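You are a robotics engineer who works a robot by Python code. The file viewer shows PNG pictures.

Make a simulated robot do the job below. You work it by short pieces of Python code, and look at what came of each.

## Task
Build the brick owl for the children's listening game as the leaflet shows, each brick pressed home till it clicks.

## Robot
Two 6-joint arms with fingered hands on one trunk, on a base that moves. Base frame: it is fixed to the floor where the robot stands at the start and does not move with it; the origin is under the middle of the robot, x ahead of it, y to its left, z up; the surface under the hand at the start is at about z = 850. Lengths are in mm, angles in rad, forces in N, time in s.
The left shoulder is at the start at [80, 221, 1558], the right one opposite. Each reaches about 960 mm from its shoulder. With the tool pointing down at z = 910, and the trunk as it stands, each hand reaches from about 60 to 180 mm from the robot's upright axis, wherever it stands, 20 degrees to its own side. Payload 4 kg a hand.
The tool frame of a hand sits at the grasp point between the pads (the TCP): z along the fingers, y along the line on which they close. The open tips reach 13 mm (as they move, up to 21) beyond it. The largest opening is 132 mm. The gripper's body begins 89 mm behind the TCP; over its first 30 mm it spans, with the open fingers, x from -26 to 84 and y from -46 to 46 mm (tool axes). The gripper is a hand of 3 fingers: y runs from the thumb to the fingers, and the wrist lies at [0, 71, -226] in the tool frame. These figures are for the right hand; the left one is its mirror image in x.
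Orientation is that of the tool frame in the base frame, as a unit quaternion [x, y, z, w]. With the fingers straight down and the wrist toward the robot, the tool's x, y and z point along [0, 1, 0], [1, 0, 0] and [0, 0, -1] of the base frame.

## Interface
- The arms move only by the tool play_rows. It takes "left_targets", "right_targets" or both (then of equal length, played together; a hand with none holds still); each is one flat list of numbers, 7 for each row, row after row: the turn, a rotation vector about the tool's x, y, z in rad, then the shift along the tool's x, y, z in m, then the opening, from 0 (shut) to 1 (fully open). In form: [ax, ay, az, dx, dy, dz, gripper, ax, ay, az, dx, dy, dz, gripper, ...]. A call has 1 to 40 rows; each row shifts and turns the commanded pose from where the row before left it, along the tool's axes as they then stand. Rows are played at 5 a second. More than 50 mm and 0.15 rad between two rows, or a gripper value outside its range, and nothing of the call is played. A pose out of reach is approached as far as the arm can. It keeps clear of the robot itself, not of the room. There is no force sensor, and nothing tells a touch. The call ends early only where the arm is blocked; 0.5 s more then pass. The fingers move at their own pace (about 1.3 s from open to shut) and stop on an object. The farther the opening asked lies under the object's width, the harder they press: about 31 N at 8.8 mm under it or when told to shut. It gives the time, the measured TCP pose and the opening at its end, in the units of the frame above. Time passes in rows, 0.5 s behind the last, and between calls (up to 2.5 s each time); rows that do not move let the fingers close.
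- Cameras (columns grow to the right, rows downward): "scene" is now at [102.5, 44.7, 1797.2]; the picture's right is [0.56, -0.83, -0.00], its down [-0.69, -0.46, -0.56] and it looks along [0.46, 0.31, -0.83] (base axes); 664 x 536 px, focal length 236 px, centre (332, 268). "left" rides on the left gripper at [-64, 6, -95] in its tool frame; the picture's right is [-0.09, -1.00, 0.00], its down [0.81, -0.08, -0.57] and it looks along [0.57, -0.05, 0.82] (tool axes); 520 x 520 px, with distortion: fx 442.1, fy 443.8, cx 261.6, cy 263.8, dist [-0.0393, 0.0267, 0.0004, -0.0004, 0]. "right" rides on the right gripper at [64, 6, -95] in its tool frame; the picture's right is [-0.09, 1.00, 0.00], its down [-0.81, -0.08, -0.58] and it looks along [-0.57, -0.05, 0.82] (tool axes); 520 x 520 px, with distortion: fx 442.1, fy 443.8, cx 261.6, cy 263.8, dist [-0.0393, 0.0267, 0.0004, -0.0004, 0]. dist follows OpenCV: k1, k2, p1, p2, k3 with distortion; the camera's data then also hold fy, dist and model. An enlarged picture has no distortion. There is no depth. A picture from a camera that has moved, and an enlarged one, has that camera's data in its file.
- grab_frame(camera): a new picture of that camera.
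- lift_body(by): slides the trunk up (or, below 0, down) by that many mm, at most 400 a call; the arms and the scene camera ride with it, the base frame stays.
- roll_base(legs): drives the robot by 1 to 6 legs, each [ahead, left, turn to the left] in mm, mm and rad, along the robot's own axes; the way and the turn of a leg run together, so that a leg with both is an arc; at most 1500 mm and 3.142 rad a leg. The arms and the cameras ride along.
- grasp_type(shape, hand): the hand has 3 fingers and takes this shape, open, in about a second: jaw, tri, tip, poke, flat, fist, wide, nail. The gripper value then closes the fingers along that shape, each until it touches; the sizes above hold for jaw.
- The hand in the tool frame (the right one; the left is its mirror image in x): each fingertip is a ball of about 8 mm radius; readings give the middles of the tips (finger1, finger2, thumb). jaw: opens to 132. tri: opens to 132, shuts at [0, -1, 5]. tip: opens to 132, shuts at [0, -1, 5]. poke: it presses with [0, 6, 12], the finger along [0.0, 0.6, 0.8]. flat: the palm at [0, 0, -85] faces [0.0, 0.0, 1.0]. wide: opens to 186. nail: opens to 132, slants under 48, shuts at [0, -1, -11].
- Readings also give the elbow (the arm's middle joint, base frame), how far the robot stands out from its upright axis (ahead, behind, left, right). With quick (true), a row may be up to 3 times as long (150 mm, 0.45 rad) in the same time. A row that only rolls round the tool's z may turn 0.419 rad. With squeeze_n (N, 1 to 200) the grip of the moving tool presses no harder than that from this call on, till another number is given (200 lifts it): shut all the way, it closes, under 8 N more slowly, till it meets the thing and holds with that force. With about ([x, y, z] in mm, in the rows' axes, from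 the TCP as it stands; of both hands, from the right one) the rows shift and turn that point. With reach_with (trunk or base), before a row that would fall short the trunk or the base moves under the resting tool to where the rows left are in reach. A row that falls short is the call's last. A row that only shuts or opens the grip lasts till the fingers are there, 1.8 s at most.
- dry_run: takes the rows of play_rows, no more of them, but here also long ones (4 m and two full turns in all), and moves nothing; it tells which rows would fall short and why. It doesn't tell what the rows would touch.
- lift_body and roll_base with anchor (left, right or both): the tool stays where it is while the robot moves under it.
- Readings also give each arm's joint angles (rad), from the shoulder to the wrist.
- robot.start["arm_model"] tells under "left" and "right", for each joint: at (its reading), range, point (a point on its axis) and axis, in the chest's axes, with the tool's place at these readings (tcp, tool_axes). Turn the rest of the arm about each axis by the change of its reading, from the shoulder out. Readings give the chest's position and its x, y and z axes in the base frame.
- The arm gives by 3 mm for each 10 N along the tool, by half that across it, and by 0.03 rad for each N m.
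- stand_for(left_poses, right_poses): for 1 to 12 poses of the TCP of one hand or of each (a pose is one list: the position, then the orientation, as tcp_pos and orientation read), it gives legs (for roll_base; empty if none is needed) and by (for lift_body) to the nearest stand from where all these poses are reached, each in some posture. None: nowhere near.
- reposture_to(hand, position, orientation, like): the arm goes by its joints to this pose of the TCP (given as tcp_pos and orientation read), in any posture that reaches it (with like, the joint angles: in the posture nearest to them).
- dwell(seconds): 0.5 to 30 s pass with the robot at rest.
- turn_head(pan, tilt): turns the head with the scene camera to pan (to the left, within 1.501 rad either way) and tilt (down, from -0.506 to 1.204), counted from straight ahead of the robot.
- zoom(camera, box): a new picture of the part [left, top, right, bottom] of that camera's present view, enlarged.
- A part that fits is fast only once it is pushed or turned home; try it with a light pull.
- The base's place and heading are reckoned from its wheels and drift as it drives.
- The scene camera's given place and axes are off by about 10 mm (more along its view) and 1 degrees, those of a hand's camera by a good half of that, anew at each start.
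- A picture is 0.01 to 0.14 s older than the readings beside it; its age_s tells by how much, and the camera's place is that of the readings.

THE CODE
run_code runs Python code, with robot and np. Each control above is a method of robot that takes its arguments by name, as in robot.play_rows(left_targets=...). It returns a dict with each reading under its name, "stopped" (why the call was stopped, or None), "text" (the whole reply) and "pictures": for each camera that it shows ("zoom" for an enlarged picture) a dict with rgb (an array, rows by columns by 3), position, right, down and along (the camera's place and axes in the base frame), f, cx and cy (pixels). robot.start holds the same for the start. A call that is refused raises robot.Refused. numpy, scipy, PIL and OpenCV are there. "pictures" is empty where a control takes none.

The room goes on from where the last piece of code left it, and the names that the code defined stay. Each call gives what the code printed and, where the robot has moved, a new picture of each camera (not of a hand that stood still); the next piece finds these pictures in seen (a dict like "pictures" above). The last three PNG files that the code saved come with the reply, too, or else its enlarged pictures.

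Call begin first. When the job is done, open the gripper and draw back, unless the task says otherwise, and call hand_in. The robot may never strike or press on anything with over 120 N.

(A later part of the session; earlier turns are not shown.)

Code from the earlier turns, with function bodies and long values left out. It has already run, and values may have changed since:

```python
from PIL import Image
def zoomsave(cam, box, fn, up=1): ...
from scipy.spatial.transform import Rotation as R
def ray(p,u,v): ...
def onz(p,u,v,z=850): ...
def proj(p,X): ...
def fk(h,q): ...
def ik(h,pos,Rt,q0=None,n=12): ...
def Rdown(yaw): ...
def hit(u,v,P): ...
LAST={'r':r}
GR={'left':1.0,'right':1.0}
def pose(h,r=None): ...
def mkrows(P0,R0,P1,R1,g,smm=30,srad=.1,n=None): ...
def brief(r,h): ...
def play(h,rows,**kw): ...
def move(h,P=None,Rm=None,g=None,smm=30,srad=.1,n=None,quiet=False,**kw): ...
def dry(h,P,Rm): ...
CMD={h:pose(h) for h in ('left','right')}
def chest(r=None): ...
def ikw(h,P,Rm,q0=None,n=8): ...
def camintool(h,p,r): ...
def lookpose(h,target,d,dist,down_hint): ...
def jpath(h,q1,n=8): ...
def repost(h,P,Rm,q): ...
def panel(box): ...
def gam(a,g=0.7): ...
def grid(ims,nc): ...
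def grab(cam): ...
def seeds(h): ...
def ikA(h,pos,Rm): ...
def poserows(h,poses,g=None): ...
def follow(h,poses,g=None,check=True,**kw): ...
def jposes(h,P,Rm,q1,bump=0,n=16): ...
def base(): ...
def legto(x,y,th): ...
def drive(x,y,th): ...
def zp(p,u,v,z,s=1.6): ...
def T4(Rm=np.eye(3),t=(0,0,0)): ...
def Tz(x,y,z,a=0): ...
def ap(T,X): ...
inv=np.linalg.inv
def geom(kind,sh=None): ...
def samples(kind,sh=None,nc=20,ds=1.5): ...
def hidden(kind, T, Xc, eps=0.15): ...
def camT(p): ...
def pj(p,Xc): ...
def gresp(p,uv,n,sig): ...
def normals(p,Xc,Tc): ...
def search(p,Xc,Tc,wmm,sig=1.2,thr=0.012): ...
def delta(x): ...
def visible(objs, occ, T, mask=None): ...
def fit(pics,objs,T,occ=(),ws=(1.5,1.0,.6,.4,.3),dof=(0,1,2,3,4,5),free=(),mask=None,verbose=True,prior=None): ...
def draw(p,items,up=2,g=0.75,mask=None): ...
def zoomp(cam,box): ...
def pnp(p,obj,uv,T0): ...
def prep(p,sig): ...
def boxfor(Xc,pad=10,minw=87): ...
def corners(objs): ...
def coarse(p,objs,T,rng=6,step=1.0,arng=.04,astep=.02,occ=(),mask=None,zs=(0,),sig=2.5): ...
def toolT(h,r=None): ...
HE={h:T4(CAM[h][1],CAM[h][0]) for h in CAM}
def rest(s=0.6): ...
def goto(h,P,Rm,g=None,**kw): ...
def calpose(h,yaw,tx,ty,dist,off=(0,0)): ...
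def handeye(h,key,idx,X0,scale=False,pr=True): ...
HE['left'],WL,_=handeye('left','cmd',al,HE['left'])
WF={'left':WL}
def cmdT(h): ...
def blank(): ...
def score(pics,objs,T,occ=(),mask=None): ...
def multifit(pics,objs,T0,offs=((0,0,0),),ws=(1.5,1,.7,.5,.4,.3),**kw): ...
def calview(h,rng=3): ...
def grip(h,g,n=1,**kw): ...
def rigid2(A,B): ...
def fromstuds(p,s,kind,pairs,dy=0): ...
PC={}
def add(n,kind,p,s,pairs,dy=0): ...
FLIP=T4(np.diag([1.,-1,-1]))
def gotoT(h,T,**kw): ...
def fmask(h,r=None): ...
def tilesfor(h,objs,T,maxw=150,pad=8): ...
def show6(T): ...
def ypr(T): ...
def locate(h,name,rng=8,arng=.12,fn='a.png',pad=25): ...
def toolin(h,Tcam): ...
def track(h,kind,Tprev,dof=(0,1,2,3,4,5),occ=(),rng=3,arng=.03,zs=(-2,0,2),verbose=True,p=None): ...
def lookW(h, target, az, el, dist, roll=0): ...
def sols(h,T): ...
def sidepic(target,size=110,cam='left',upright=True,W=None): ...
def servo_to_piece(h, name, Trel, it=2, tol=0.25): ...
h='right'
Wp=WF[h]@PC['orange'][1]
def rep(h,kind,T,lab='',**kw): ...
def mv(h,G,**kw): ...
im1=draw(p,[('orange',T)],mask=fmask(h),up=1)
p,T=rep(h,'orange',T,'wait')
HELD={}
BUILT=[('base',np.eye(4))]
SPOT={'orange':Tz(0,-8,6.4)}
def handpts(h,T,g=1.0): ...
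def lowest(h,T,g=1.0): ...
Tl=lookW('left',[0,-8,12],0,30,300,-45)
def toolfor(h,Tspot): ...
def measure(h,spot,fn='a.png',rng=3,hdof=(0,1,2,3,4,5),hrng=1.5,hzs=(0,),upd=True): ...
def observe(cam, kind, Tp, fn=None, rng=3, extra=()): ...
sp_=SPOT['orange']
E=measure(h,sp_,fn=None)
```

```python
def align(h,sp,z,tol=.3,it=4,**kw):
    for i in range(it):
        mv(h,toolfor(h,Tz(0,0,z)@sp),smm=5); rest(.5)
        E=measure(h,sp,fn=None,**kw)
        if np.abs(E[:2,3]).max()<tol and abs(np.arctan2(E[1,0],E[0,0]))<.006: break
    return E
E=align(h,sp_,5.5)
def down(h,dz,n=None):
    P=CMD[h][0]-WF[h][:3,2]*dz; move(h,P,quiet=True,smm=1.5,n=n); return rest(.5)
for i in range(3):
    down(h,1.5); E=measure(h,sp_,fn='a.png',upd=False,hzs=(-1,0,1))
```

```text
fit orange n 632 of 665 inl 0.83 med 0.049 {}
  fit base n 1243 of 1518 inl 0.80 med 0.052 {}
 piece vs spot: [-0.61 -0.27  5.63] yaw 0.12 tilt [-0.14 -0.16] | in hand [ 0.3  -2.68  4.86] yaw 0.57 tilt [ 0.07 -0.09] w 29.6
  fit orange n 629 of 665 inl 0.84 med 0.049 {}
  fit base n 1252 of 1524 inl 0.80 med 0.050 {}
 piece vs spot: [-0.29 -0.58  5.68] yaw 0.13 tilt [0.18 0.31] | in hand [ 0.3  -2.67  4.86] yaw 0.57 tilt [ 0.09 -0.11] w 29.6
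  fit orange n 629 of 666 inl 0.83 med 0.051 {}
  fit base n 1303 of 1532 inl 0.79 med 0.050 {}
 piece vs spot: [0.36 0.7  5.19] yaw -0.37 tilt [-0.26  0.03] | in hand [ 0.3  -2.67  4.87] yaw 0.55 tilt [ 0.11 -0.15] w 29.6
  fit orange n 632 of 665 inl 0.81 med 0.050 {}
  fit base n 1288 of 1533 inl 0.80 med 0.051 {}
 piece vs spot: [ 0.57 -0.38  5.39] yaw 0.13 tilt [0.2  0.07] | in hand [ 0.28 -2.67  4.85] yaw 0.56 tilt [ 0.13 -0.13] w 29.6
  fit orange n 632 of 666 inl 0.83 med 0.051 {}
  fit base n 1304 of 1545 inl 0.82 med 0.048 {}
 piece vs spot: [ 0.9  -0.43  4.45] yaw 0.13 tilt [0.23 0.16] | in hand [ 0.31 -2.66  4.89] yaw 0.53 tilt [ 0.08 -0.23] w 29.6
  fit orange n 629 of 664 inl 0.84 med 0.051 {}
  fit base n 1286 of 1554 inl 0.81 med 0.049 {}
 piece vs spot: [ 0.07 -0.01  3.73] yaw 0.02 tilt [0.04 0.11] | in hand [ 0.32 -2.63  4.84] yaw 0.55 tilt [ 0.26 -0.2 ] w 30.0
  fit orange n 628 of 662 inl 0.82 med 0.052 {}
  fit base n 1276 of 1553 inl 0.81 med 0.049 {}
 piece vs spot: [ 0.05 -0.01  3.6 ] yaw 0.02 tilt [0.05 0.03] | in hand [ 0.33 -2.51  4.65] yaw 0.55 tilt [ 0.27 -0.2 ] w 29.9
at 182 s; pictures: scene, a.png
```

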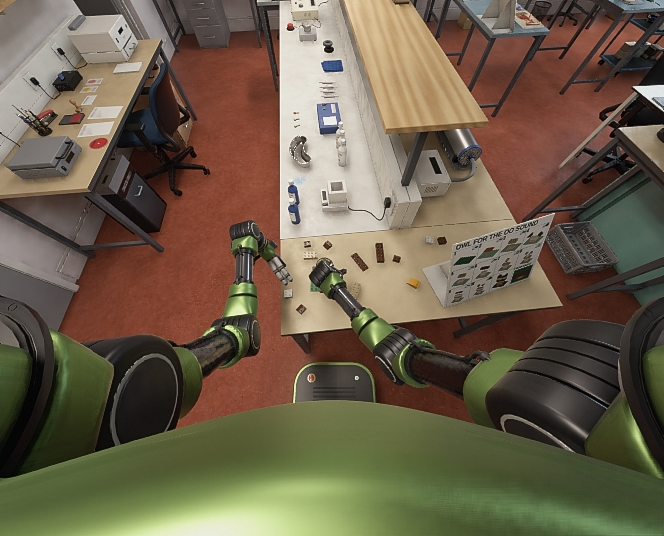

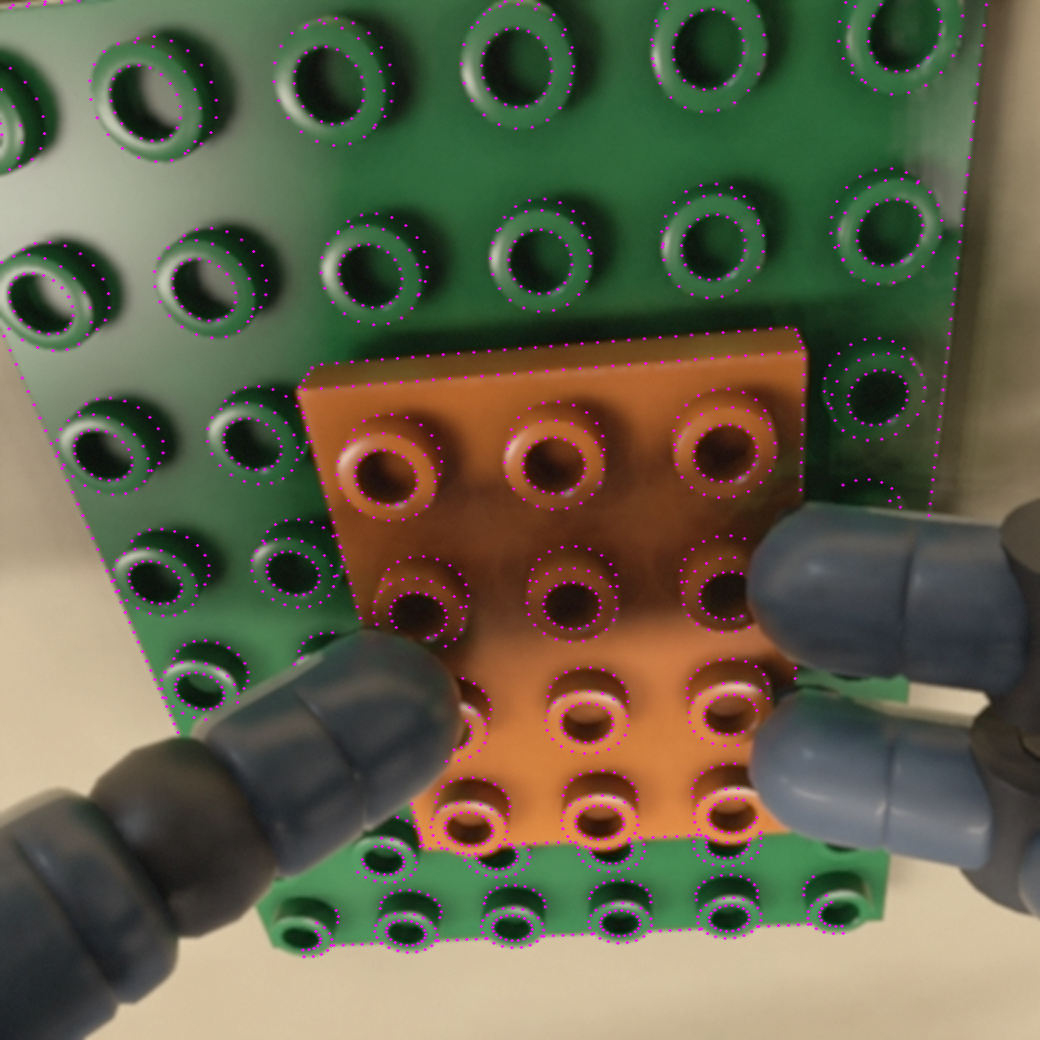

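```python
def cmdz(h,sp): return (inv(sp)@inv(WF[h])@cmdT(h)@HELD[h][1])[2,3]
def quietly(f,*a,**k):
    import io,contextlib
    b=io.StringIO()
    with contextlib.redirect_stdout(b): o=f(*a,**k)
    return o,b.getvalue()
def meas2(h,sp,Eg,fn='a.png'):
    # under load: start from the last seen poses, not the commanded one
    kind,_=HELD[h]; m=fmask(h); Tb0,Tc0=LASTM[h]
    p1,Tc=track(h,kind,Tc0,rng=1.5,arng=0,zs=(-2,0,2),verbose=False)
    big=zoomp(h,boxfor(np.vstack([ap(Tb0,corners(BUILT)),ap(Tc,corners(kind))]),10)); occ=[(kind,Tc)]
    T1,_=quietly(coarse,big,BUILT,Tb0,rng=2.25,step=.75,arng=0,occ=occ,mask=m,zs=(-1.5,0,1.5,3,4.5),sig=2.0)
    Tb=fit([big],BUILT,T1,occ=occ,mask=m,ws=(1.2,.8,.6,.4,.3),verbose=False)
    LASTM[h]=(Tb,Tc); E=inv(sp)@inv(Tb)@Tc; r=LAST['r']
    print('cmd %.1f'%cmdz(h,sp),'piece',ypr(E),'| hand',ypr(toolin(h,Tc)@FLIP),'w',r[h+'_gripper_width'],'z',r[h+'_tcp_pos'][2])
    if fn: Image.fromarray(draw(big,[(BUILT,Tb),(kind,Tc)],mask=m,up=1.5)).save(fn)
    return E
Tc=inv(HE[h])@HELD[h][1]; LASTM={h:(Tc@inv(sp_@E),Tc)}
for i in range(4):
    down(h,2); E=meas2(h,sp_,E)
    if E[2,3]<.4 or LAST['r'][h+'_gripper_width']>36: break
print(LAST['r'][h+'_fingertips'])
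```

```text
cmd -1.1 piece [0.02 0.   3.47] yaw 0.00 tilt [ 0.06 -0.05] | hand [ 0.31 -2.16  4.05] yaw 0.55 tilt [ 0.35 -0.19] w 30.6 z 864.1
cmd -3.1 piece [ 0.05 -0.02  3.47] yaw 0.04 tilt [0.   0.02] | hand [ 0.27 -2.29  3.78] yaw 0.51 tilt [ 0.44 -0.34] w 31.1 z 863.8
cmd -5.1 piece [-0.01 -0.04  3.27] yaw 0.01 tilt [0.11 0.11] | hand [ 0.29 -2.03  3.36] yaw 0.52 tilt [ 0.35 -0.52] w 31.9 z 863.5
cmd -7.1 piece [-0.01 -0.01  3.14] yaw 0.03 tilt [0.07 0.18] | hand [ 0.26 -1.68  2.99] yaw 0.45 tilt [ 0.37 -0.69] w 32.4 z 863.1
[[12.2, 24.7, -10.2], [-11.6, 24.0, -11.6], [-0.3, -23.3, -12.6]]
at 186 s; pictures: scene, a.png
```

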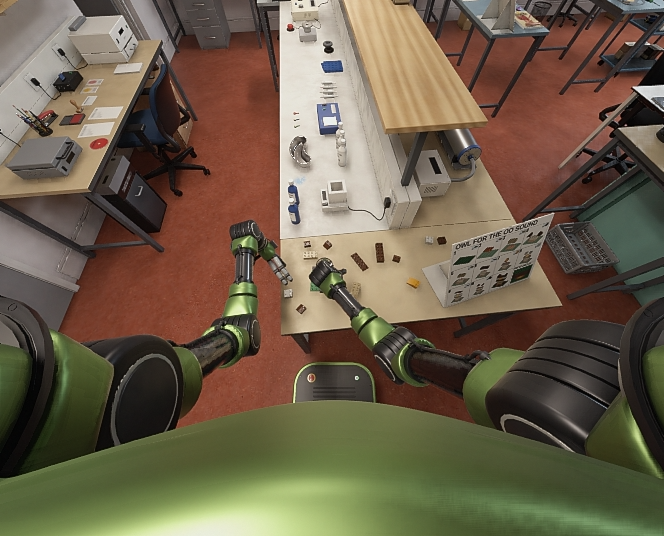

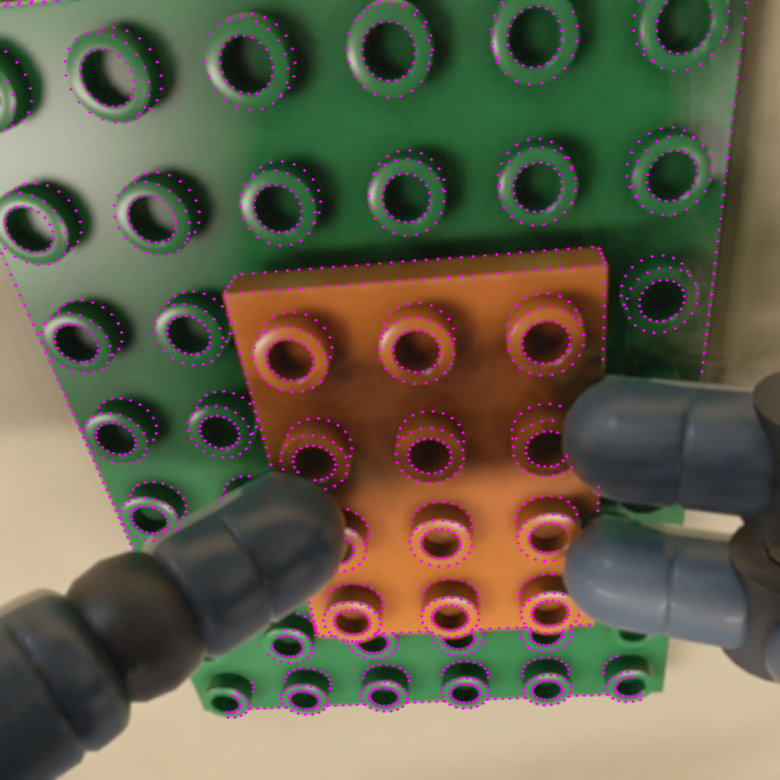

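```python
down(h,-10.5); E=meas2(h,sp_,E,fn=None)
grip(h,0.34,squeeze_n=200)
move(h,CMD[h][0]+[0,0,55],smm=8)
r=robot.grasp_type(shape='jaw',hand=h); LAST['r']=r; GR[h]=1.0; rest()
def check(h,kind,sp,z0=1.5,fn='a.png',rng=3):
    # pose of a let-go piece relative to the model, by hand camera h
    T0=inv(cmdT(h)@HE[h])@WF[h]; m=fmask(h); Tp=Tz(0,0,z0)@sp
    big=zoomp(h,boxfor(ap(T0,corners(BUILT+[(kind,Tp)])),10)); occ=[(kind,T0@Tp)]
    T1,_=quietly(coarse,big,BUILT,T0,rng=rng,step=.75,arng=.0,occ=occ,mask=m,zs=(-2,0,2),sig=2.0)
    T1=fit([big],BUILT,T1,occ=[(kind,T1@Tp)],mask=m,ws=(1.2,.8,.6),verbose=False)
    Tb=fit(tilesfor(h,BUILT,T1,maxw=170),BUILT,T1,occ=[(kind,T1@Tp)],mask=m,ws=(.6,.4,.3,.3))
    WF[h]=cmdT(h)@HE[h]@Tb
    p=zoomp(h,boxfor(ap(Tb@Tp,corners(kind)),8,minw=80))
    Tc=multifit([p],kind,Tb@Tp,offs=((0,0,-1.5),(0,0,0),(0,0,2)),occ=[(k,Tb@t) for k,t in BUILT],mask=m,ws=(1,.8,.6,.4,.3))
    E=inv(sp)@inv(Tb)@Tc; print(' CHECK',kind,ypr(E))
    if fn: Image.fromarray(draw(big,[(BUILT,Tb),(kind,Tc)],mask=m,up=1.5)).save(fn)
    return E
E=check(h,'orange',sp_,z0=3)
r=grip(h,0.0); print(r[h+'_fingertips'])
```

```text
cmd 3.4 piece [-0.02 -0.03  3.18] yaw 0.04 tilt [0.09 0.13] | hand [ 0.34 -2.35  4.78] yaw 0.53 tilt [ 0.38 -0.49] w 30.0 z 865.1
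right t 191.6 pos [470.2 634.5 922.1] dpos [-2.2  0.5  3.1] drot [-0.001  0.003 -0.003] w 44.9 q [-0.628, 0.148, 0.0, 1.4, -0.461, -0.998, -2.37] 
  fit base n 1843 of 2182 inl 0.80 med 0.056 {}
  fit orange n 748 of 801 inl 0.77 med 0.060 {}
 CHECK orange [ 0.08 -0.    3.27] yaw -0.03 tilt [-0.11  0.03]
[[12.0, 1.9, 2.5], [-12.4, 0.7, 3.2], [0.8, 1.7, -0.2]]
at 199 s; pictures: scene, right, a.png
```

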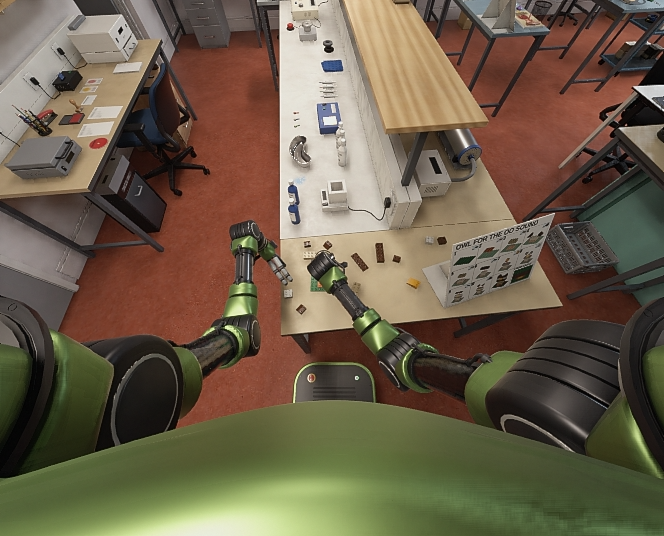

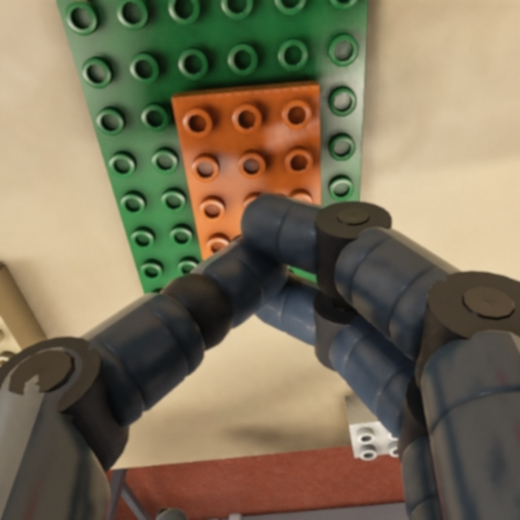

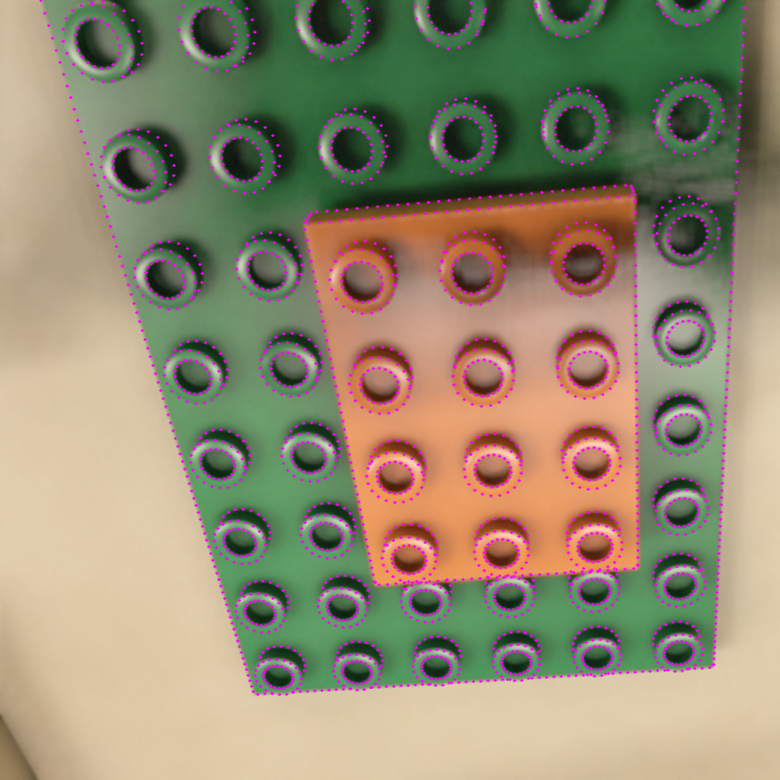

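```python
def obsz(cam,kind,sp,z0,Tb=None):
    # height and tilt of a piece that sits on its studs (x,y,yaw fixed), by the watching camera
    m=fmask(cam); T0=inv(cmdT(cam)@HE[cam])@WF[cam]
    p=zoomp(cam,boxfor(ap(T0@sp,corners(kind)),14,minw=70)); occ=[(k,T0@t) for k,t in BUILT]
    Tc=multifit([p],kind,T0@sp,offs=[(0,0,z) for z in (0,1.2,2.4,3.6)],dof=(2,3,4),occ=occ,mask=m,ws=(.8,.6,.4,.3),verbose=False)
    return p,inv(sp)@inv(T0)@Tc,Tc
_=observe('left','orange',Tz(0,0,3.2)@sp_)
Gp=lambda z: WF[h]@Tz(0,-8+1,z)@FLIP
mv(h,Gp(40),smm=10); r=rest(.5); off=r[h+'_tcp_pos'][2]-CMD[h][0][2]; print('off',off)
for z in (33,27,22,18,15,12):
    mv(h,Gp(z),smm=2); r=rest(.5)
    F=(r[h+'_tcp_pos'][2]-CMD[h][0][2]-off)/.3
    p,E,Tc=obsz('left','orange',sp_,3)
    print(z,'F~%.0f'%F,'tcp',r[h+'_tcp_pos'],ypr(E),r[h+'_fingertips'])
    if E[2,3]<.6 or F>65: break
Image.fromarray(draw(p,[('orange',Tc)],up=1.5)).save('a.png')
```

```text
fit base n 1962 of 2000 inl 0.48 med 0.124 {}
  fit orange n 742 of 781 inl 0.80 med 0.054 {}
off 1.5887848982007426
Traceback (most recent call last):
  File "code41", line 14, in <module>
    p,E,Tc=obsz('left','orange',sp_,3)
           ~~~~^^^^^^^^^^^^^^^^^^^^^^^
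  File "code41", line 6, in obsz
    Tc=multifit([p],kind,T0@sp,offs=[(0,0,z) for z in (0,1.2,2.4,3.6)],dof=(2,3,4),occ=occ,mask=m,ws=(.8,.6,.4,.3),verbose=False)
  File "code25", line 14, in multifit
    T=fit(pics,objs,T0@Tz(*o),ws=ws,verbose=False,**kw); s=score(pics,objs,T,kw.get('occ',()),kw.get('mask'))
TypeError: fit() got multiple values for keyword argument 'verbose'
at 203 s; pictures: scene, right, 393_zoom.png, 394_zoom.png, 399_zoom.png
```

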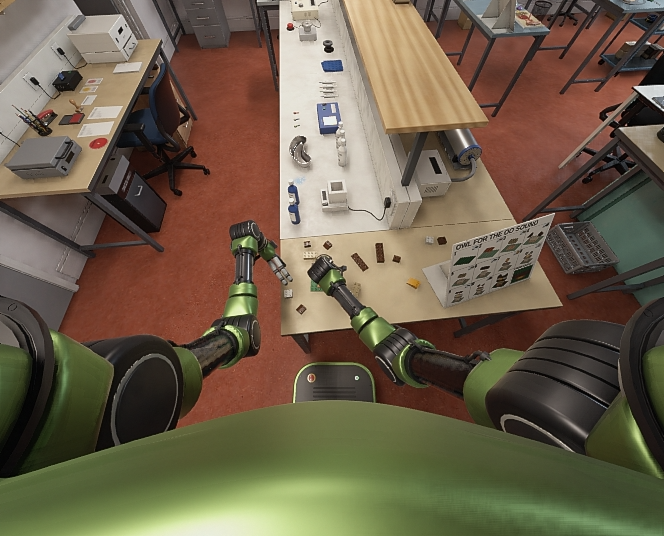

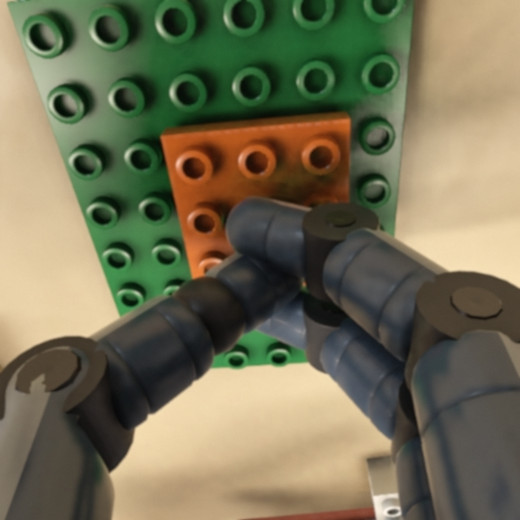

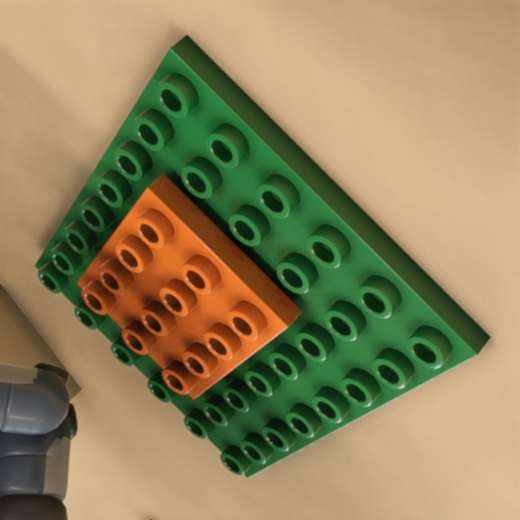

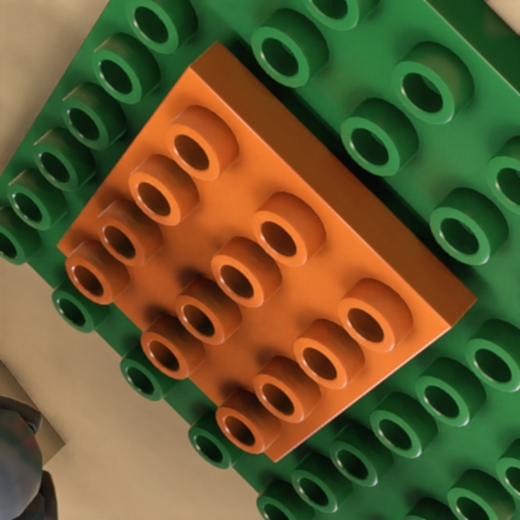

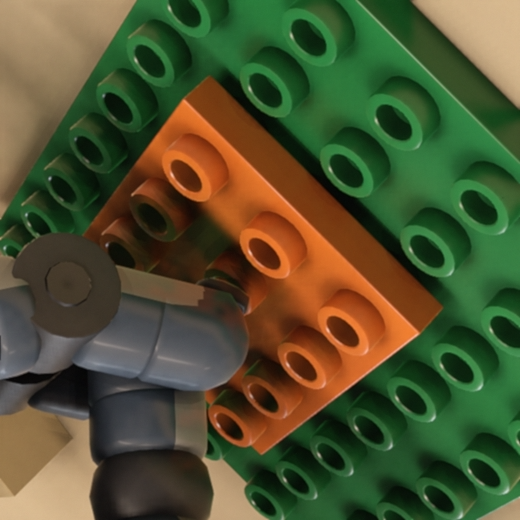

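```python
def multifit(pics,objs,T0,offs=((0,0,0),),ws=(1.5,1,.7,.5,.4,.3),verbose=True,**kw):
    best=None
    for o in offs:
        T=fit(pics,objs,T0@Tz(*o),ws=ws,verbose=False,**kw); s=score(pics,objs,T,kw.get('occ',()),kw.get('mask'))
        if best is None or s>best[0]: best=(s,T)
    return fit(pics,objs,best[1],ws=(.4,.3,.3),verbose=verbose,**kw)
def obsz(cam,kind,sp,z0=2):
    m=fmask(cam); T0=inv(cmdT(cam)@HE[cam])@WF[cam]
    p=zoomp(cam,boxfor(ap(T0@sp,corners(kind)),26,minw=70)); occ=[(kind,T0@Tz(0,0,z0)@sp)]
    T1,_=quietly(coarse,p,BUILT,T0,rng=3,step=1,arng=.0,occ=occ,mask=m,zs=(-2,-1,0,1,2),sig=2.0)
    # keep the depth: only shift across the line of sight matters
    T0=fit([p],BUILT,T1,occ=occ,mask=m,ws=(1,.7,.5,.4,.3),dof=(0,1,2),verbose=False)
    occ=[(k,T0@t) for k,t in BUILT]
    Tc=multifit([p],kind,T0@sp,offs=[(0,0,z) for z in (0,1.2,2.4,3.6)],dof=(2,3,4),occ=occ,mask=m,ws=(.8,.6,.4,.3),verbose=False)
    return p,inv(sp)@inv(T0)@Tc,(T0,Tc)
for z in (27,22,18,15,12):
    mv(h,Gp(z),smm=2); r=rest(.5)
    F=(r[h+'_tcp_pos'][2]-CMD[h][0][2]-off)/.3
    p,E,(Tb,Tc)=obsz('left','orange',sp_,3)
    print(z,'F~%.0f'%F,'tcp',r[h+'_tcp_pos'],ypr(E),r[h+'_fingertips'])
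    if E[2,3]<.6 or F>65: break
Image.fromarray(draw(p,[(BUILT,Tb),('orange',Tc)],up=1.5)).save('a.png')
```

```text
27 F~12 tcp [475.4, 635.7, 880.8] [-0.    0.    3.18] yaw 0.00 tilt [-0.21  0.36] [[11.8, 0.0, 2.0], [-12.0, -1.0, 2.0], [-0.2, 3.0, -0.1]]
22 F~24 tcp [477.6, 635.7, 879.2] [ 0.   -0.    3.18] yaw 0.00 tilt [-0.4   0.26] [[12.2, -1.1, 0.2], [-12.0, -1.0, 2.0], [0.1, 3.9, -1.4]]
18 F~34 tcp [478.6, 636.4, 878.3] [ 0.   -0.    3.16] yaw 0.00 tilt [-0.52  0.16] [[11.5, -1.9, 0.7], [-11.8, -2.0, 1.0], [-0.1, 5.4, -2.4]]
15 F~40 tcp [479.8, 636.1, 877.1] [-0.   -0.    3.07] yaw -0.00 tilt [-0.57 -0.06] [[11.5, -1.9, 0.7], [-11.8, -2.0, 1.0], [0.4, 5.7, -3.4]]
12 F~45 tcp [479.5, 635.7, 875.6] [0.   0.   1.13] yaw -0.01 tilt [-0.97 -1.38] [[11.5, -1.9, 0.7], [-12.3, -2.8, 1.1], [0.4, 5.7, -3.4]]
at 212 s; pictures: scene, right, a.png
```

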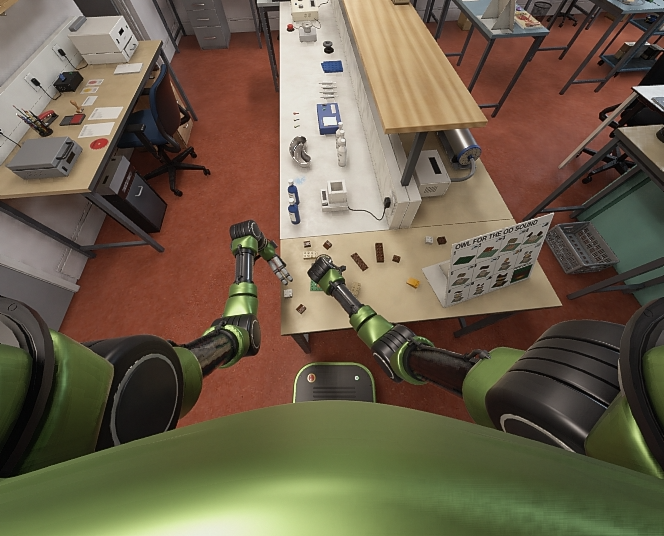

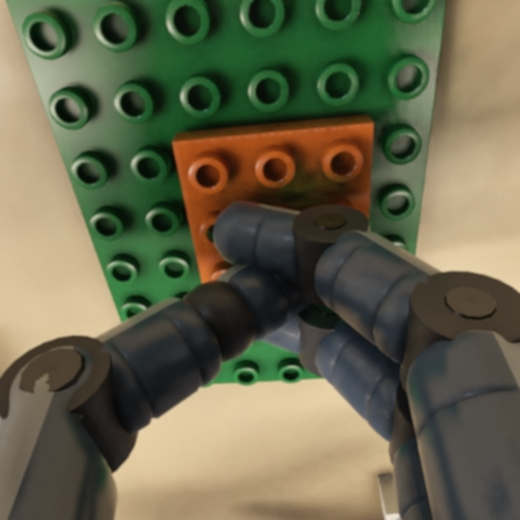

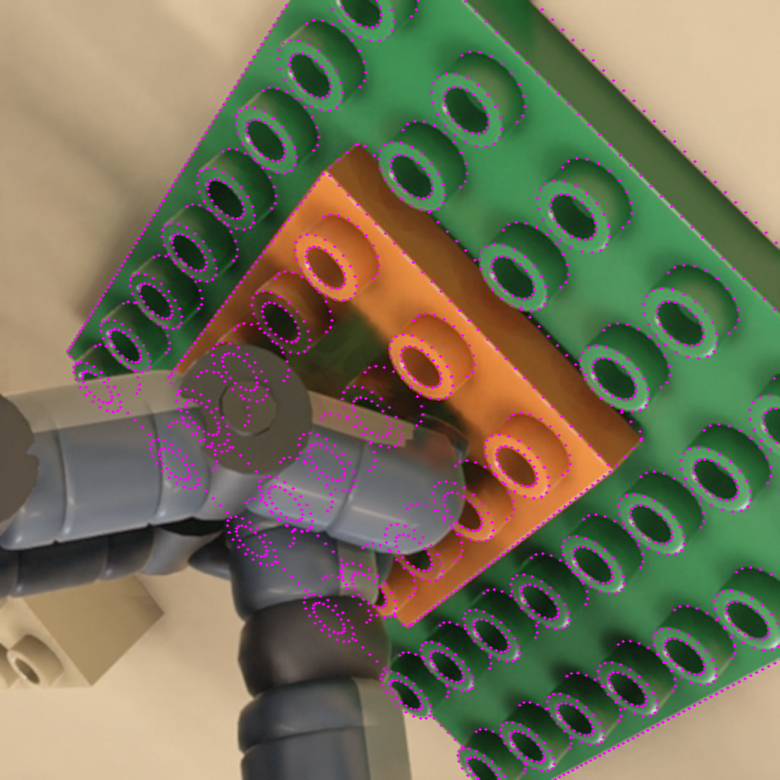

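```python
for z in (9,6):
    mv(h,Gp(z),smm=2); r=rest(.5)
    F=(r[h+'_tcp_pos'][2]-CMD[h][0][2]-off)/.3
    p,E,(Tb,Tc)=obsz('left','orange',sp_,1)
    print(z,'F~%.0f'%F,'tcp',r[h+'_tcp_pos'],ypr(E),r[h+'_fingertips'])
    if F>65: break
mv(h,Gp(30),smm=4); mv(h,Gp(70),smm=10); grip(h,1.0); r=rest(); print(r[h+'_tcp_pos']-CMD[h][0])
print(show6(WF[h]))
E=check(h,'orange',sp_,z0=0.5,rng=5); print(show6(WF[h]))
p,E,(Tb,Tc)=obsz('left','orange',sp_,0); print(ypr(E))
Image.fromarray(gam(p['rgb'])).resize((780,780),Image.LANCZOS).save('b.png')
```

```text
9 F~52 tcp [478.9, 637.6, 874.7] [-0.   0.   0.1] yaw 0.00 tilt [-0.39  0.1 ] [[11.5, -1.9, 0.7], [-12.0, -3.2, 0.2], [0.4, 5.7, -3.4]]
6 F~62 tcp [478.9, 637.7, 874.7] [-0.    0.    0.09] yaw 0.00 tilt [-0.35  0.18] [[11.5, -1.9, 0.7], [-11.5, -1.9, 0.4], [0.4, 5.7, -3.4]]
[-2.23982763 -0.65614233  2.08883023]
[483.22 636.68 848.52] rot [ 1.3000e-03 -1.3000e-03 -1.3681e+00]
  fit base n 1818 of 2193 inl 0.81 med 0.052 {}
  fit orange n 750 of 801 inl 0.75 med 0.063 {}
 CHECK orange [-0.03 -0.01  0.06] yaw -0.02 tilt [ 0.2  -0.02]
[480.63 636.29 848.19] rot [ 0.0035  0.0021 -1.3694]
[ 0.    0.   -0.02] yaw -0.00 tilt [-0.18  0.02]
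at 219 s; pictures: scene, right, a.png, b.png
```

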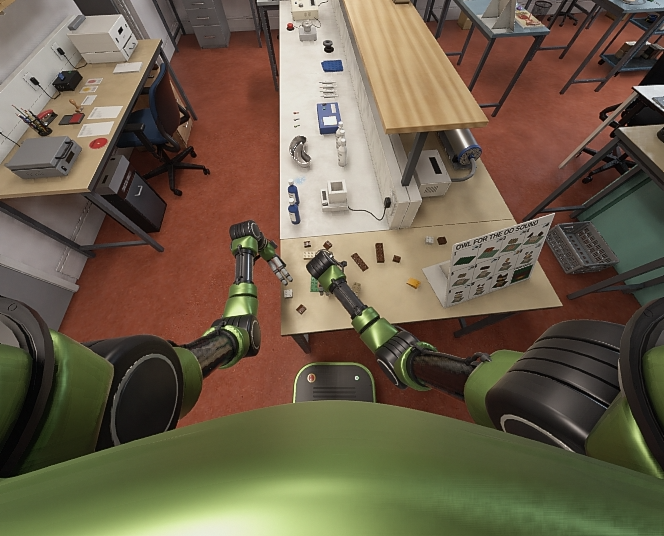

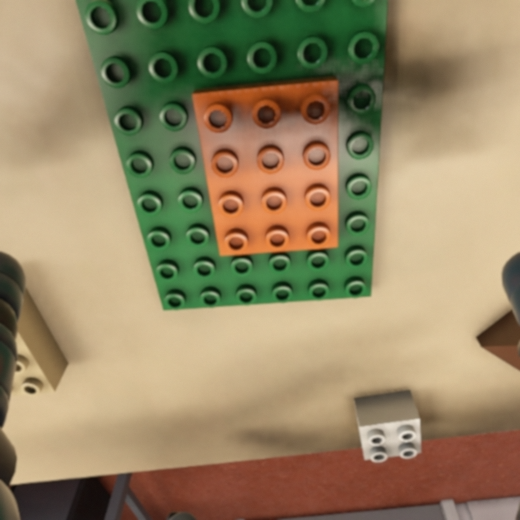

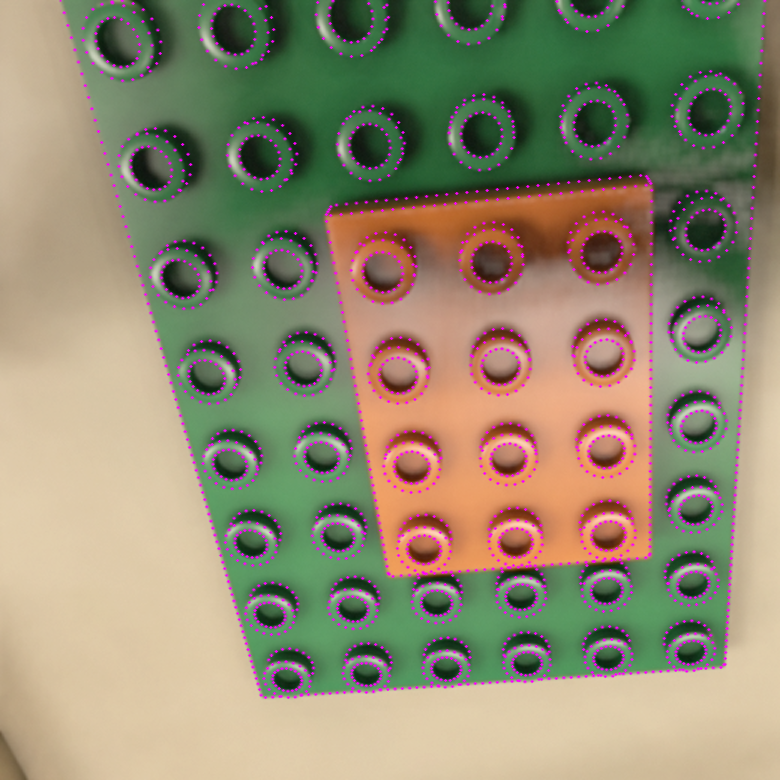

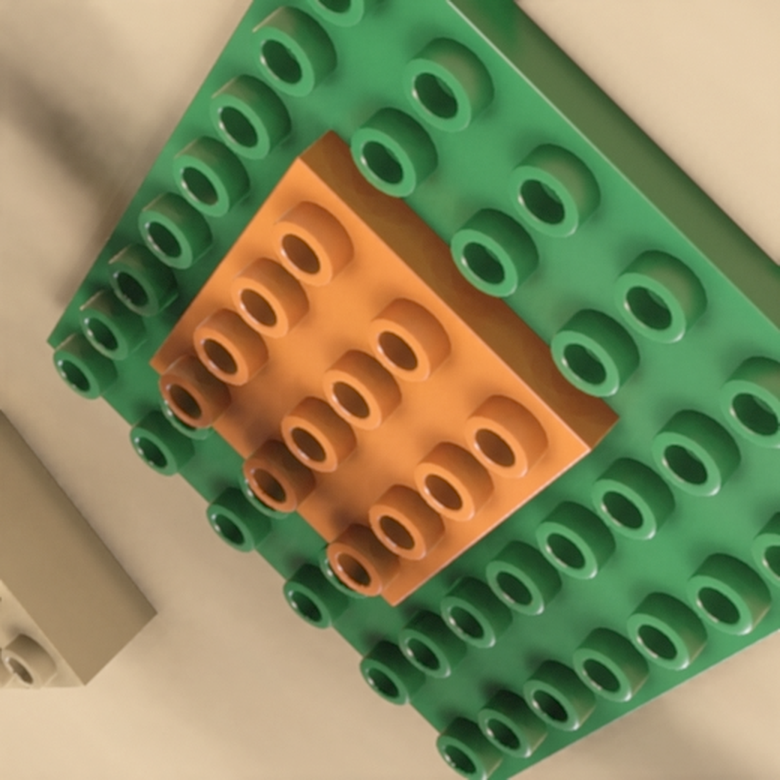

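```python
BUILT.append(('orange',SPOT['orange']))
# keep the loose pieces in a frame of their own (the table), since the baseplate can slide
TAB={'right':T4(R.from_rotvec([-1.5e-3,7e-4,-1.3712]).as_matrix(),[482.94,637.37,849.0]),'left':WL.copy()}
for n in ('tan1','tan2','s1','s2','s3','s4','b26','p26','beak','w1','w2'):
    kind,Tp=PC[n]
    for hh in ('left','right'):
        for a in ((0,90,180,270) if kind=='white' else (0,180)):
            out=[]
            for z in (18,90):
                s=sols(hh,TAB[hh]@Tp@Tz(0,0,z,np.radians(a))@FLIP); out.append((s[0][0][6],s[0][1]) if s else None)
            if out[0]: print(n,hh,a,out)
```

```text
tan1 left 0 [(-2.68, 0.33), (-2.78, 0.23)]
tan2 left 0 [(-0.99, 0.44), (-1.16, 0.21)]
tan2 left 180 [(1.56, 0.75), (1.72, 0.57)]
tan2 right 0 [(1.87, 0.88), (2.01, 0.71)]
tan2 right 180 [(-0.8, 0.17), None]
s3 left 180 [(2.39, 0.61), (2.49, 0.51)]
s3 right 0 [(1.28, 0.53), (1.44, 0.34)]
s3 right 180 [(-1.31, 0.55), (-1.46, 0.36)]
s4 right 0 [(1.36, 0.53), (1.57, 0.58)]
p26 right 0 [(-1.53, 0.7), (-1.72, 0.66)]
beak right 0 [(0.35, 0.09), None]
beak right 180 [(-2.48, 0.52), (-2.58, 0.42)]
w1 left 0 [(-2.78, 0.22), (-2.84, 0.16)]
w1 left 90 [(-1.18, 0.32), (-1.32, 0.15)]
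w1 left 270 [(1.49, 0.56), (1.63, 0.39)]
w1 right 0 [(-1.99, 0.79), (-2.18, 0.83)]
w1 right 90 [(1.83, 0.73), (2.02, 0.87)]
at 219 s; pictures: none, as the robot has not moved
```

```python
def sols2(h,T,dz=0,fw=0,lf=0):
    c,A=chest(); return [(q.round(2).tolist(),round(float(m),2)) for q,m in ikA(h,A.T@(T[:3,3]-c)-[fw,lf,dz],A.T@T[:3,:3])]
for dz,fw in ((-70,0),(-50,50)):
  print('==== trunk',dz,'forward',fw)
  for n in ('tan1','tan2','s1','s2','s3','s4','b26','p26','beak','w1'):
    kind,Tp=PC[n]; line=n
    for hh in ('left','right'):
        for a in ((0,90,180,270) if kind=='white' else (0,180)):
            s=sols2(hh,TAB[hh]@Tp@Tz(0,0,18,np.radians(a))@FLIP,dz,fw)
            if s:
                s2=sols2(hh,TAB[hh]@Tp@Tz(0,0,80,np.radians(a))@FLIP,dz,fw)
                line+=' | %s %d q6 %.2f m %.2f/%s'%(hh[0],a,s[0][0][6],s[0][1],s2[0][1] if s2 else None)
    print(line)
  for hh,X in (('left',-48),('left',0),('left',32),('right',-32),('right',48)):
    print(hh,X,[[(s[0][6],s[1]) for s in sols2(hh,WF[hh]@Tz(X,0,z)@FLIP,dz,fw)] for z in (30,130,190)])
```

```text
==== trunk -70 forward 0
tan1 | l 0 q6 -2.77 m 0.23/0.18 | r 0 q6 -2.30 m 0.55/0.55
tan2 | l 0 q6 -1.15 m 0.21/0.06 | l 180 q6 1.72 m 0.57/0.43 | r 0 q6 2.01 m 0.71/0.56
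s1
s2 | r 180 q6 2.43 m 0.38/0.4
s3 | l 180 q6 2.49 m 0.51/0.43 | r 0 q6 1.43 m 0.35/0.21 | r 180 q6 -1.46 m 0.37/0.22
s4 | r 0 q6 1.57 m 0.58/0.43 | r 180 q6 -1.18 m 0.37/0.2
b26 | r 0 q6 1.35 m 0.56/0.38 | r 180 q6 -1.29 m 0.53/0.35
p26 | l 0 q6 2.47 m 0.54/0.43 | r 0 q6 -1.72 m 0.66/0.51 | r 180 q6 1.05 m 0.29/0.11
beak | r 180 q6 -2.58 m 0.43/0.36
w1 | l 0 q6 -2.84 m 0.16/0.13 | l 90 q6 -1.31 m 0.15/0.01 | l 270 q6 1.62 m 0.40/0.26 | r 0 q6 -2.17 m 0.83/0.72 | r 90 q6 2.02 m 0.87/0.71
left -48 [[(-2.72, 0.28)], [(-2.8, 0.2)], [(-2.84, 0.16)]]
left 0 [[(-2.6, 0.4)], [(-2.7, 0.31)], [(-2.75, 0.26)]]
left 32 [[(-2.52, 0.48)], [(-2.63, 0.37)], [(-2.69, 0.32)]]
right -32 [[(-2.35, 0.66)], [(-2.48, 0.52)], [(-2.55, 0.45)]]
right 48 [[(-2.52, 0.48)], [(-2.63, 0.37)], [(-2.69, 0.32)]]
==== trunk -50 forward 50
tan1 | l 0 q6 -2.74 m 0.26/0.21 | r 0 q6 -2.29 m 0.71/0.59
tan2 | l 0 q6 -1.09 m 0.18/0.02 | l 180 q6 1.75 m 0.62/0.48 | r 0 q6 2.00 m 0.77/0.62
s1 | l 180 q6 1.59 m 0.69/0.61
s2 | l 180 q6 -1.68 m 0.64/0.71 | r 180 q6 2.57 m 0.43/0.34
s3 | l 180 q6 2.49 m 0.52/0.42 | r 0 q6 1.47 m 0.41/0.27 | r 180 q6 -1.36 m 0.33/0.19
s4 | r 0 q6 1.56 m 0.55/0.41 | r 180 q6 -1.21 m 0.33/0.17
b26 | r 0 q6 1.39 m 0.50/0.34 | r 180 q6 -1.33 m 0.46/0.3
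p26 | l 0 q6 2.54 m 0.46/0.37 | r 0 q6 -1.70 m 0.63/0.49 | r 180 q6 1.09 m 0.25/0.09
beak | r 180 q6 -2.59 m 0.41/0.35
w1 | l 0 q6 -2.79 m 0.21/0.17 | l 90 q6 -1.25 m 0.17/0.03 | l 270 q6 1.57 m 0.43/0.29 | r 0 q6 -2.08 m 0.86/0.76 | r 90 q6 2.07 m 0.92/0.76 | r 180 q6 0.67 m 0.23/None | r 270 q6 -0.67 m 0.23/None
left -48 [[(-2.65, 0.35)], [(-2.74, 0.26)], [(-2.79, 0.21)]]
left 0 [[(-2.51, 0.49)], [(-2.63, 0.38)], [(-2.69, 0.32)]]
left 32 [[(-2.43, 0.57)], [(-2.56, 0.44)], [(-2.62, 0.38)]]
right -32 [[(-2.26, 0.74)], [(-2.4, 0.6)], [(-2.48, 0.52)]]
right 48 [[(-2.43, 0.57)], [(-2.55, 0.45)], [(-2.62, 0.38)]]
at 219 s; pictures: none, as the robot has not moved
```

```python
def locate(h,name,rng=8,arng=.12,fn='a.png',pad=25):
    kind,Tp=PC[name]; T0=inv(cmdT(h)@HE[h])@TAB[h]@Tp; m=fmask(h)
    p=zoomp(h,boxfor(ap(T0,corners(kind)),pad))
    T=coarse(p,kind,T0,rng=rng,arng=arng,astep=.03,mask=m)
    T=multifit([p],kind,T,offs=((0,0,0),(1.5,0,0),(-1.5,0,0)),mask=m,dof=(0,1,2,5))
    Tp=inv(TAB[h])@cmdT(h)@HE[h]@T; print(' ',name,ypr(Tp)); PC[name]=(kind,Tp)
    if fn: Image.fromarray(draw(p,[(kind,T)],mask=m,up=1.5)).save(fn)
    return p,T
def gpose(h,name,a,z,dx=0,dy=0): return TAB[h]@PC[name][1]@Tz(dx,dy,z,np.radians(a))@FLIP
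h='right'
G=gpose(h,'tan2',180,50)
mid=TAB[h]@Tz(70,-30,90,np.radians(-60))@FLIP
follow(h,[(mid[:3,3],mid[:3,:3]),(G[:3,3]+[0,0,8],G[:3,:3]),(G[:3,3],G[:3,:3])],g=0.5); rest()
p,T=locate(h,'tan2')
_=fit([p],'tan',T,mask=fmask(h),ws=(.8,.6,.4,.3),free=('Hb',))
```

```text
right t 222.4 pos [464.  505.8 900.9] dpos [-0.2  0.6  1.8] drot [-0.001  0.001 -0.003] w 65.2 q [-0.452, 0.225, 0.0, 1.241, -0.51, -1.953, -0.855] 
  coarse [ 0. -2.  0.] 0.0 score 0.215
  fit tan n 561 of 584 inl 0.84 med 0.049 {}
  tan2 [128.41 -44.78  -0.38] yaw 71.55 tilt [-0. -0.]
  fit tan n 561 of 584 inl 0.83 med 0.049 {'Hb': np.float64(19.31)}
at 223 s; pictures: scene, right, a.png
```

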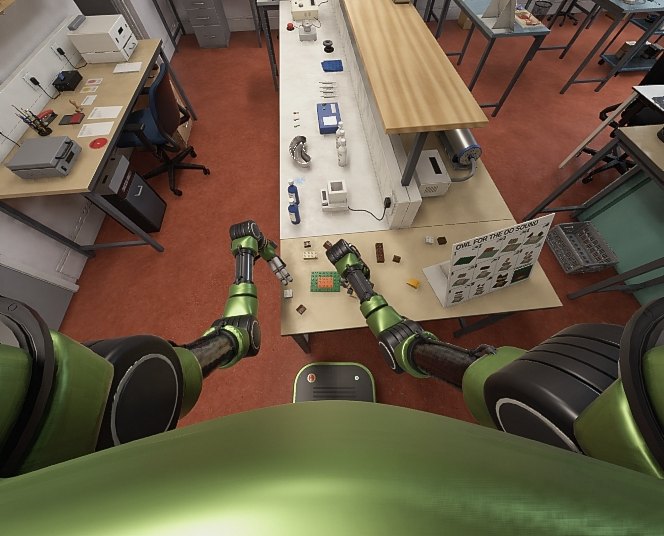

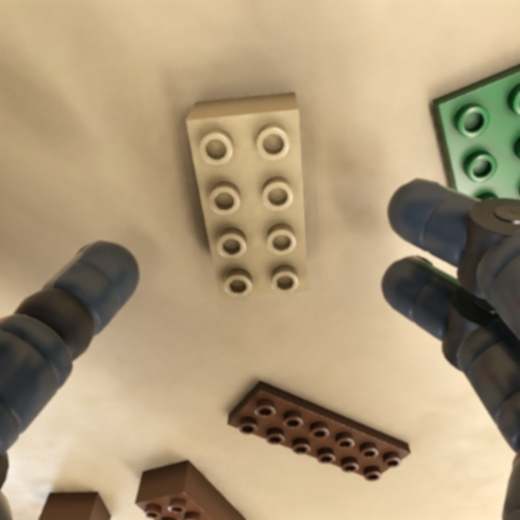

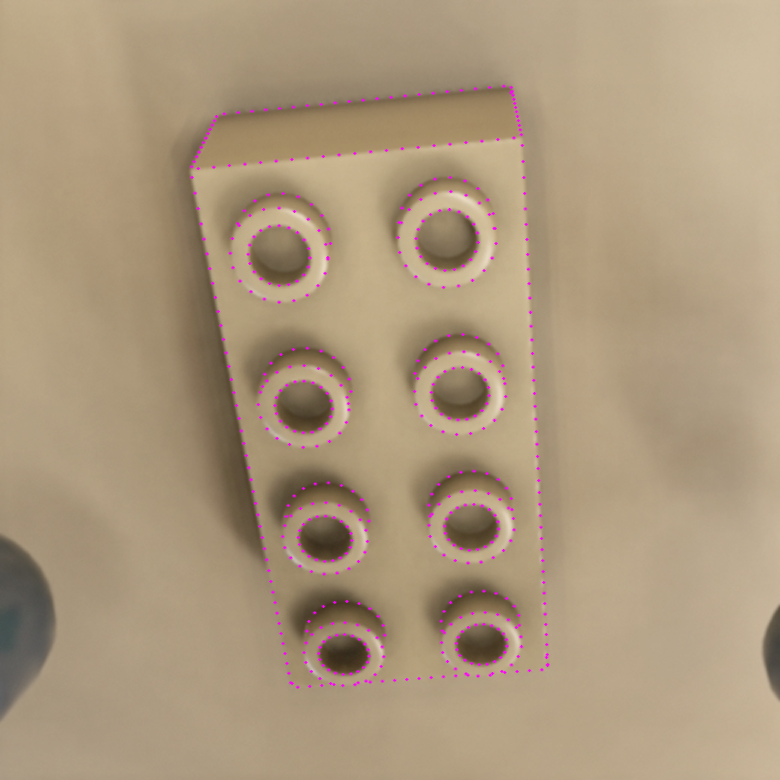

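```python
def gpose(h,name,a,z,dx=0,dy=-0.8): return TAB[h]@PC[name][1]@Tz(0,0,0,np.radians(a))@Tz(dx,dy,z)@FLIP
def relocate(h,name,**kw):
    kind=PC[name][0]
    p,T=track(h,kind,inv(cmdT(h)@HE[h])@TAB[h]@PC[name][1],dof=(0,1,2,5),verbose=False,**kw)
    PC[name]=(kind,inv(TAB[h])@cmdT(h)@HE[h]@T); return p,T
def pick(h,name,a,z,dx=0,dy=-0.8,g=0.36,sq=200,lift=25,zpre=14,fn='a.png'):
    kind=PC[name][0]; A=Tz(0,0,0,np.radians(a))
    G=gpose(h,name,a,z+zpre,dx,dy); move(h,G[:3,3],G[:3,:3],g=g,smm=10,quiet=True,squeeze_n=200); rest(.5)
    p,T=relocate(h,name); print(' pre  ',ypr(toolin(h,T@A)@FLIP))
    mv(h,gpose(h,name,a,z,dx,dy),smm=5); rest(.5)
    p,T=relocate(h,name); print(' down ',ypr(toolin(h,T@A)@FLIP),LAST['r'][h+'_fingertips'])
    r=grip(h,0.0,squeeze_n=sq); r=grip(h,0.0,2)
    p,T=track(h,kind,T,verbose=False); print(' shut ',ypr(toolin(h,T@A)@FLIP),r[h+'_gripper_width'],r[h+'_fingertips'])
    move(h,CMD[h][0]+[0,0,lift],smm=5,quiet=True); r=rest(.5)
    p,T=track(h,kind,T); print(' lift ',ypr(toolin(h,T@A)@FLIP),r[h+'_gripper_width'],r[h+'_fingertips'])
    HELD[h]=(kind,HE[h]@T)
    if fn: Image.fromarray(draw(p,[(kind,T)],mask=fmask(h),up=1.5)).save(fn)
    return T
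T=pick(h,'tan2',180,19.5)
```

```text
pre   [-0.13 -0.47 33.89] yaw -0.14 tilt [-0.  0.]
 down  [-0.54 -1.07 20.03] yaw 0.38 tilt [-0. -0.] [[11.9, 31.1, 5.0], [-12.0, 31.5, 4.9], [0.6, -33.3, 3.7]]
 shut  [-0.49  1.74 18.41] yaw 0.54 tilt [0.18 3.39] 30.7 [[11.4, 22.6, 5.0], [-12.1, 21.8, 4.8], [-0.1, -19.7, 2.4]]
  fit tan n 532 of 551 inl 0.81 med 0.055 {}
 lift  [-0.33  1.67 18.64] yaw 0.50 tilt [-0.11  3.4 ] 30.6 [[11.4, 22.6, 5.0], [-12.1, 21.8, 4.8], [-0.1, -19.7, 2.4]]
at 230 s; pictures: scene, right, a.png
```

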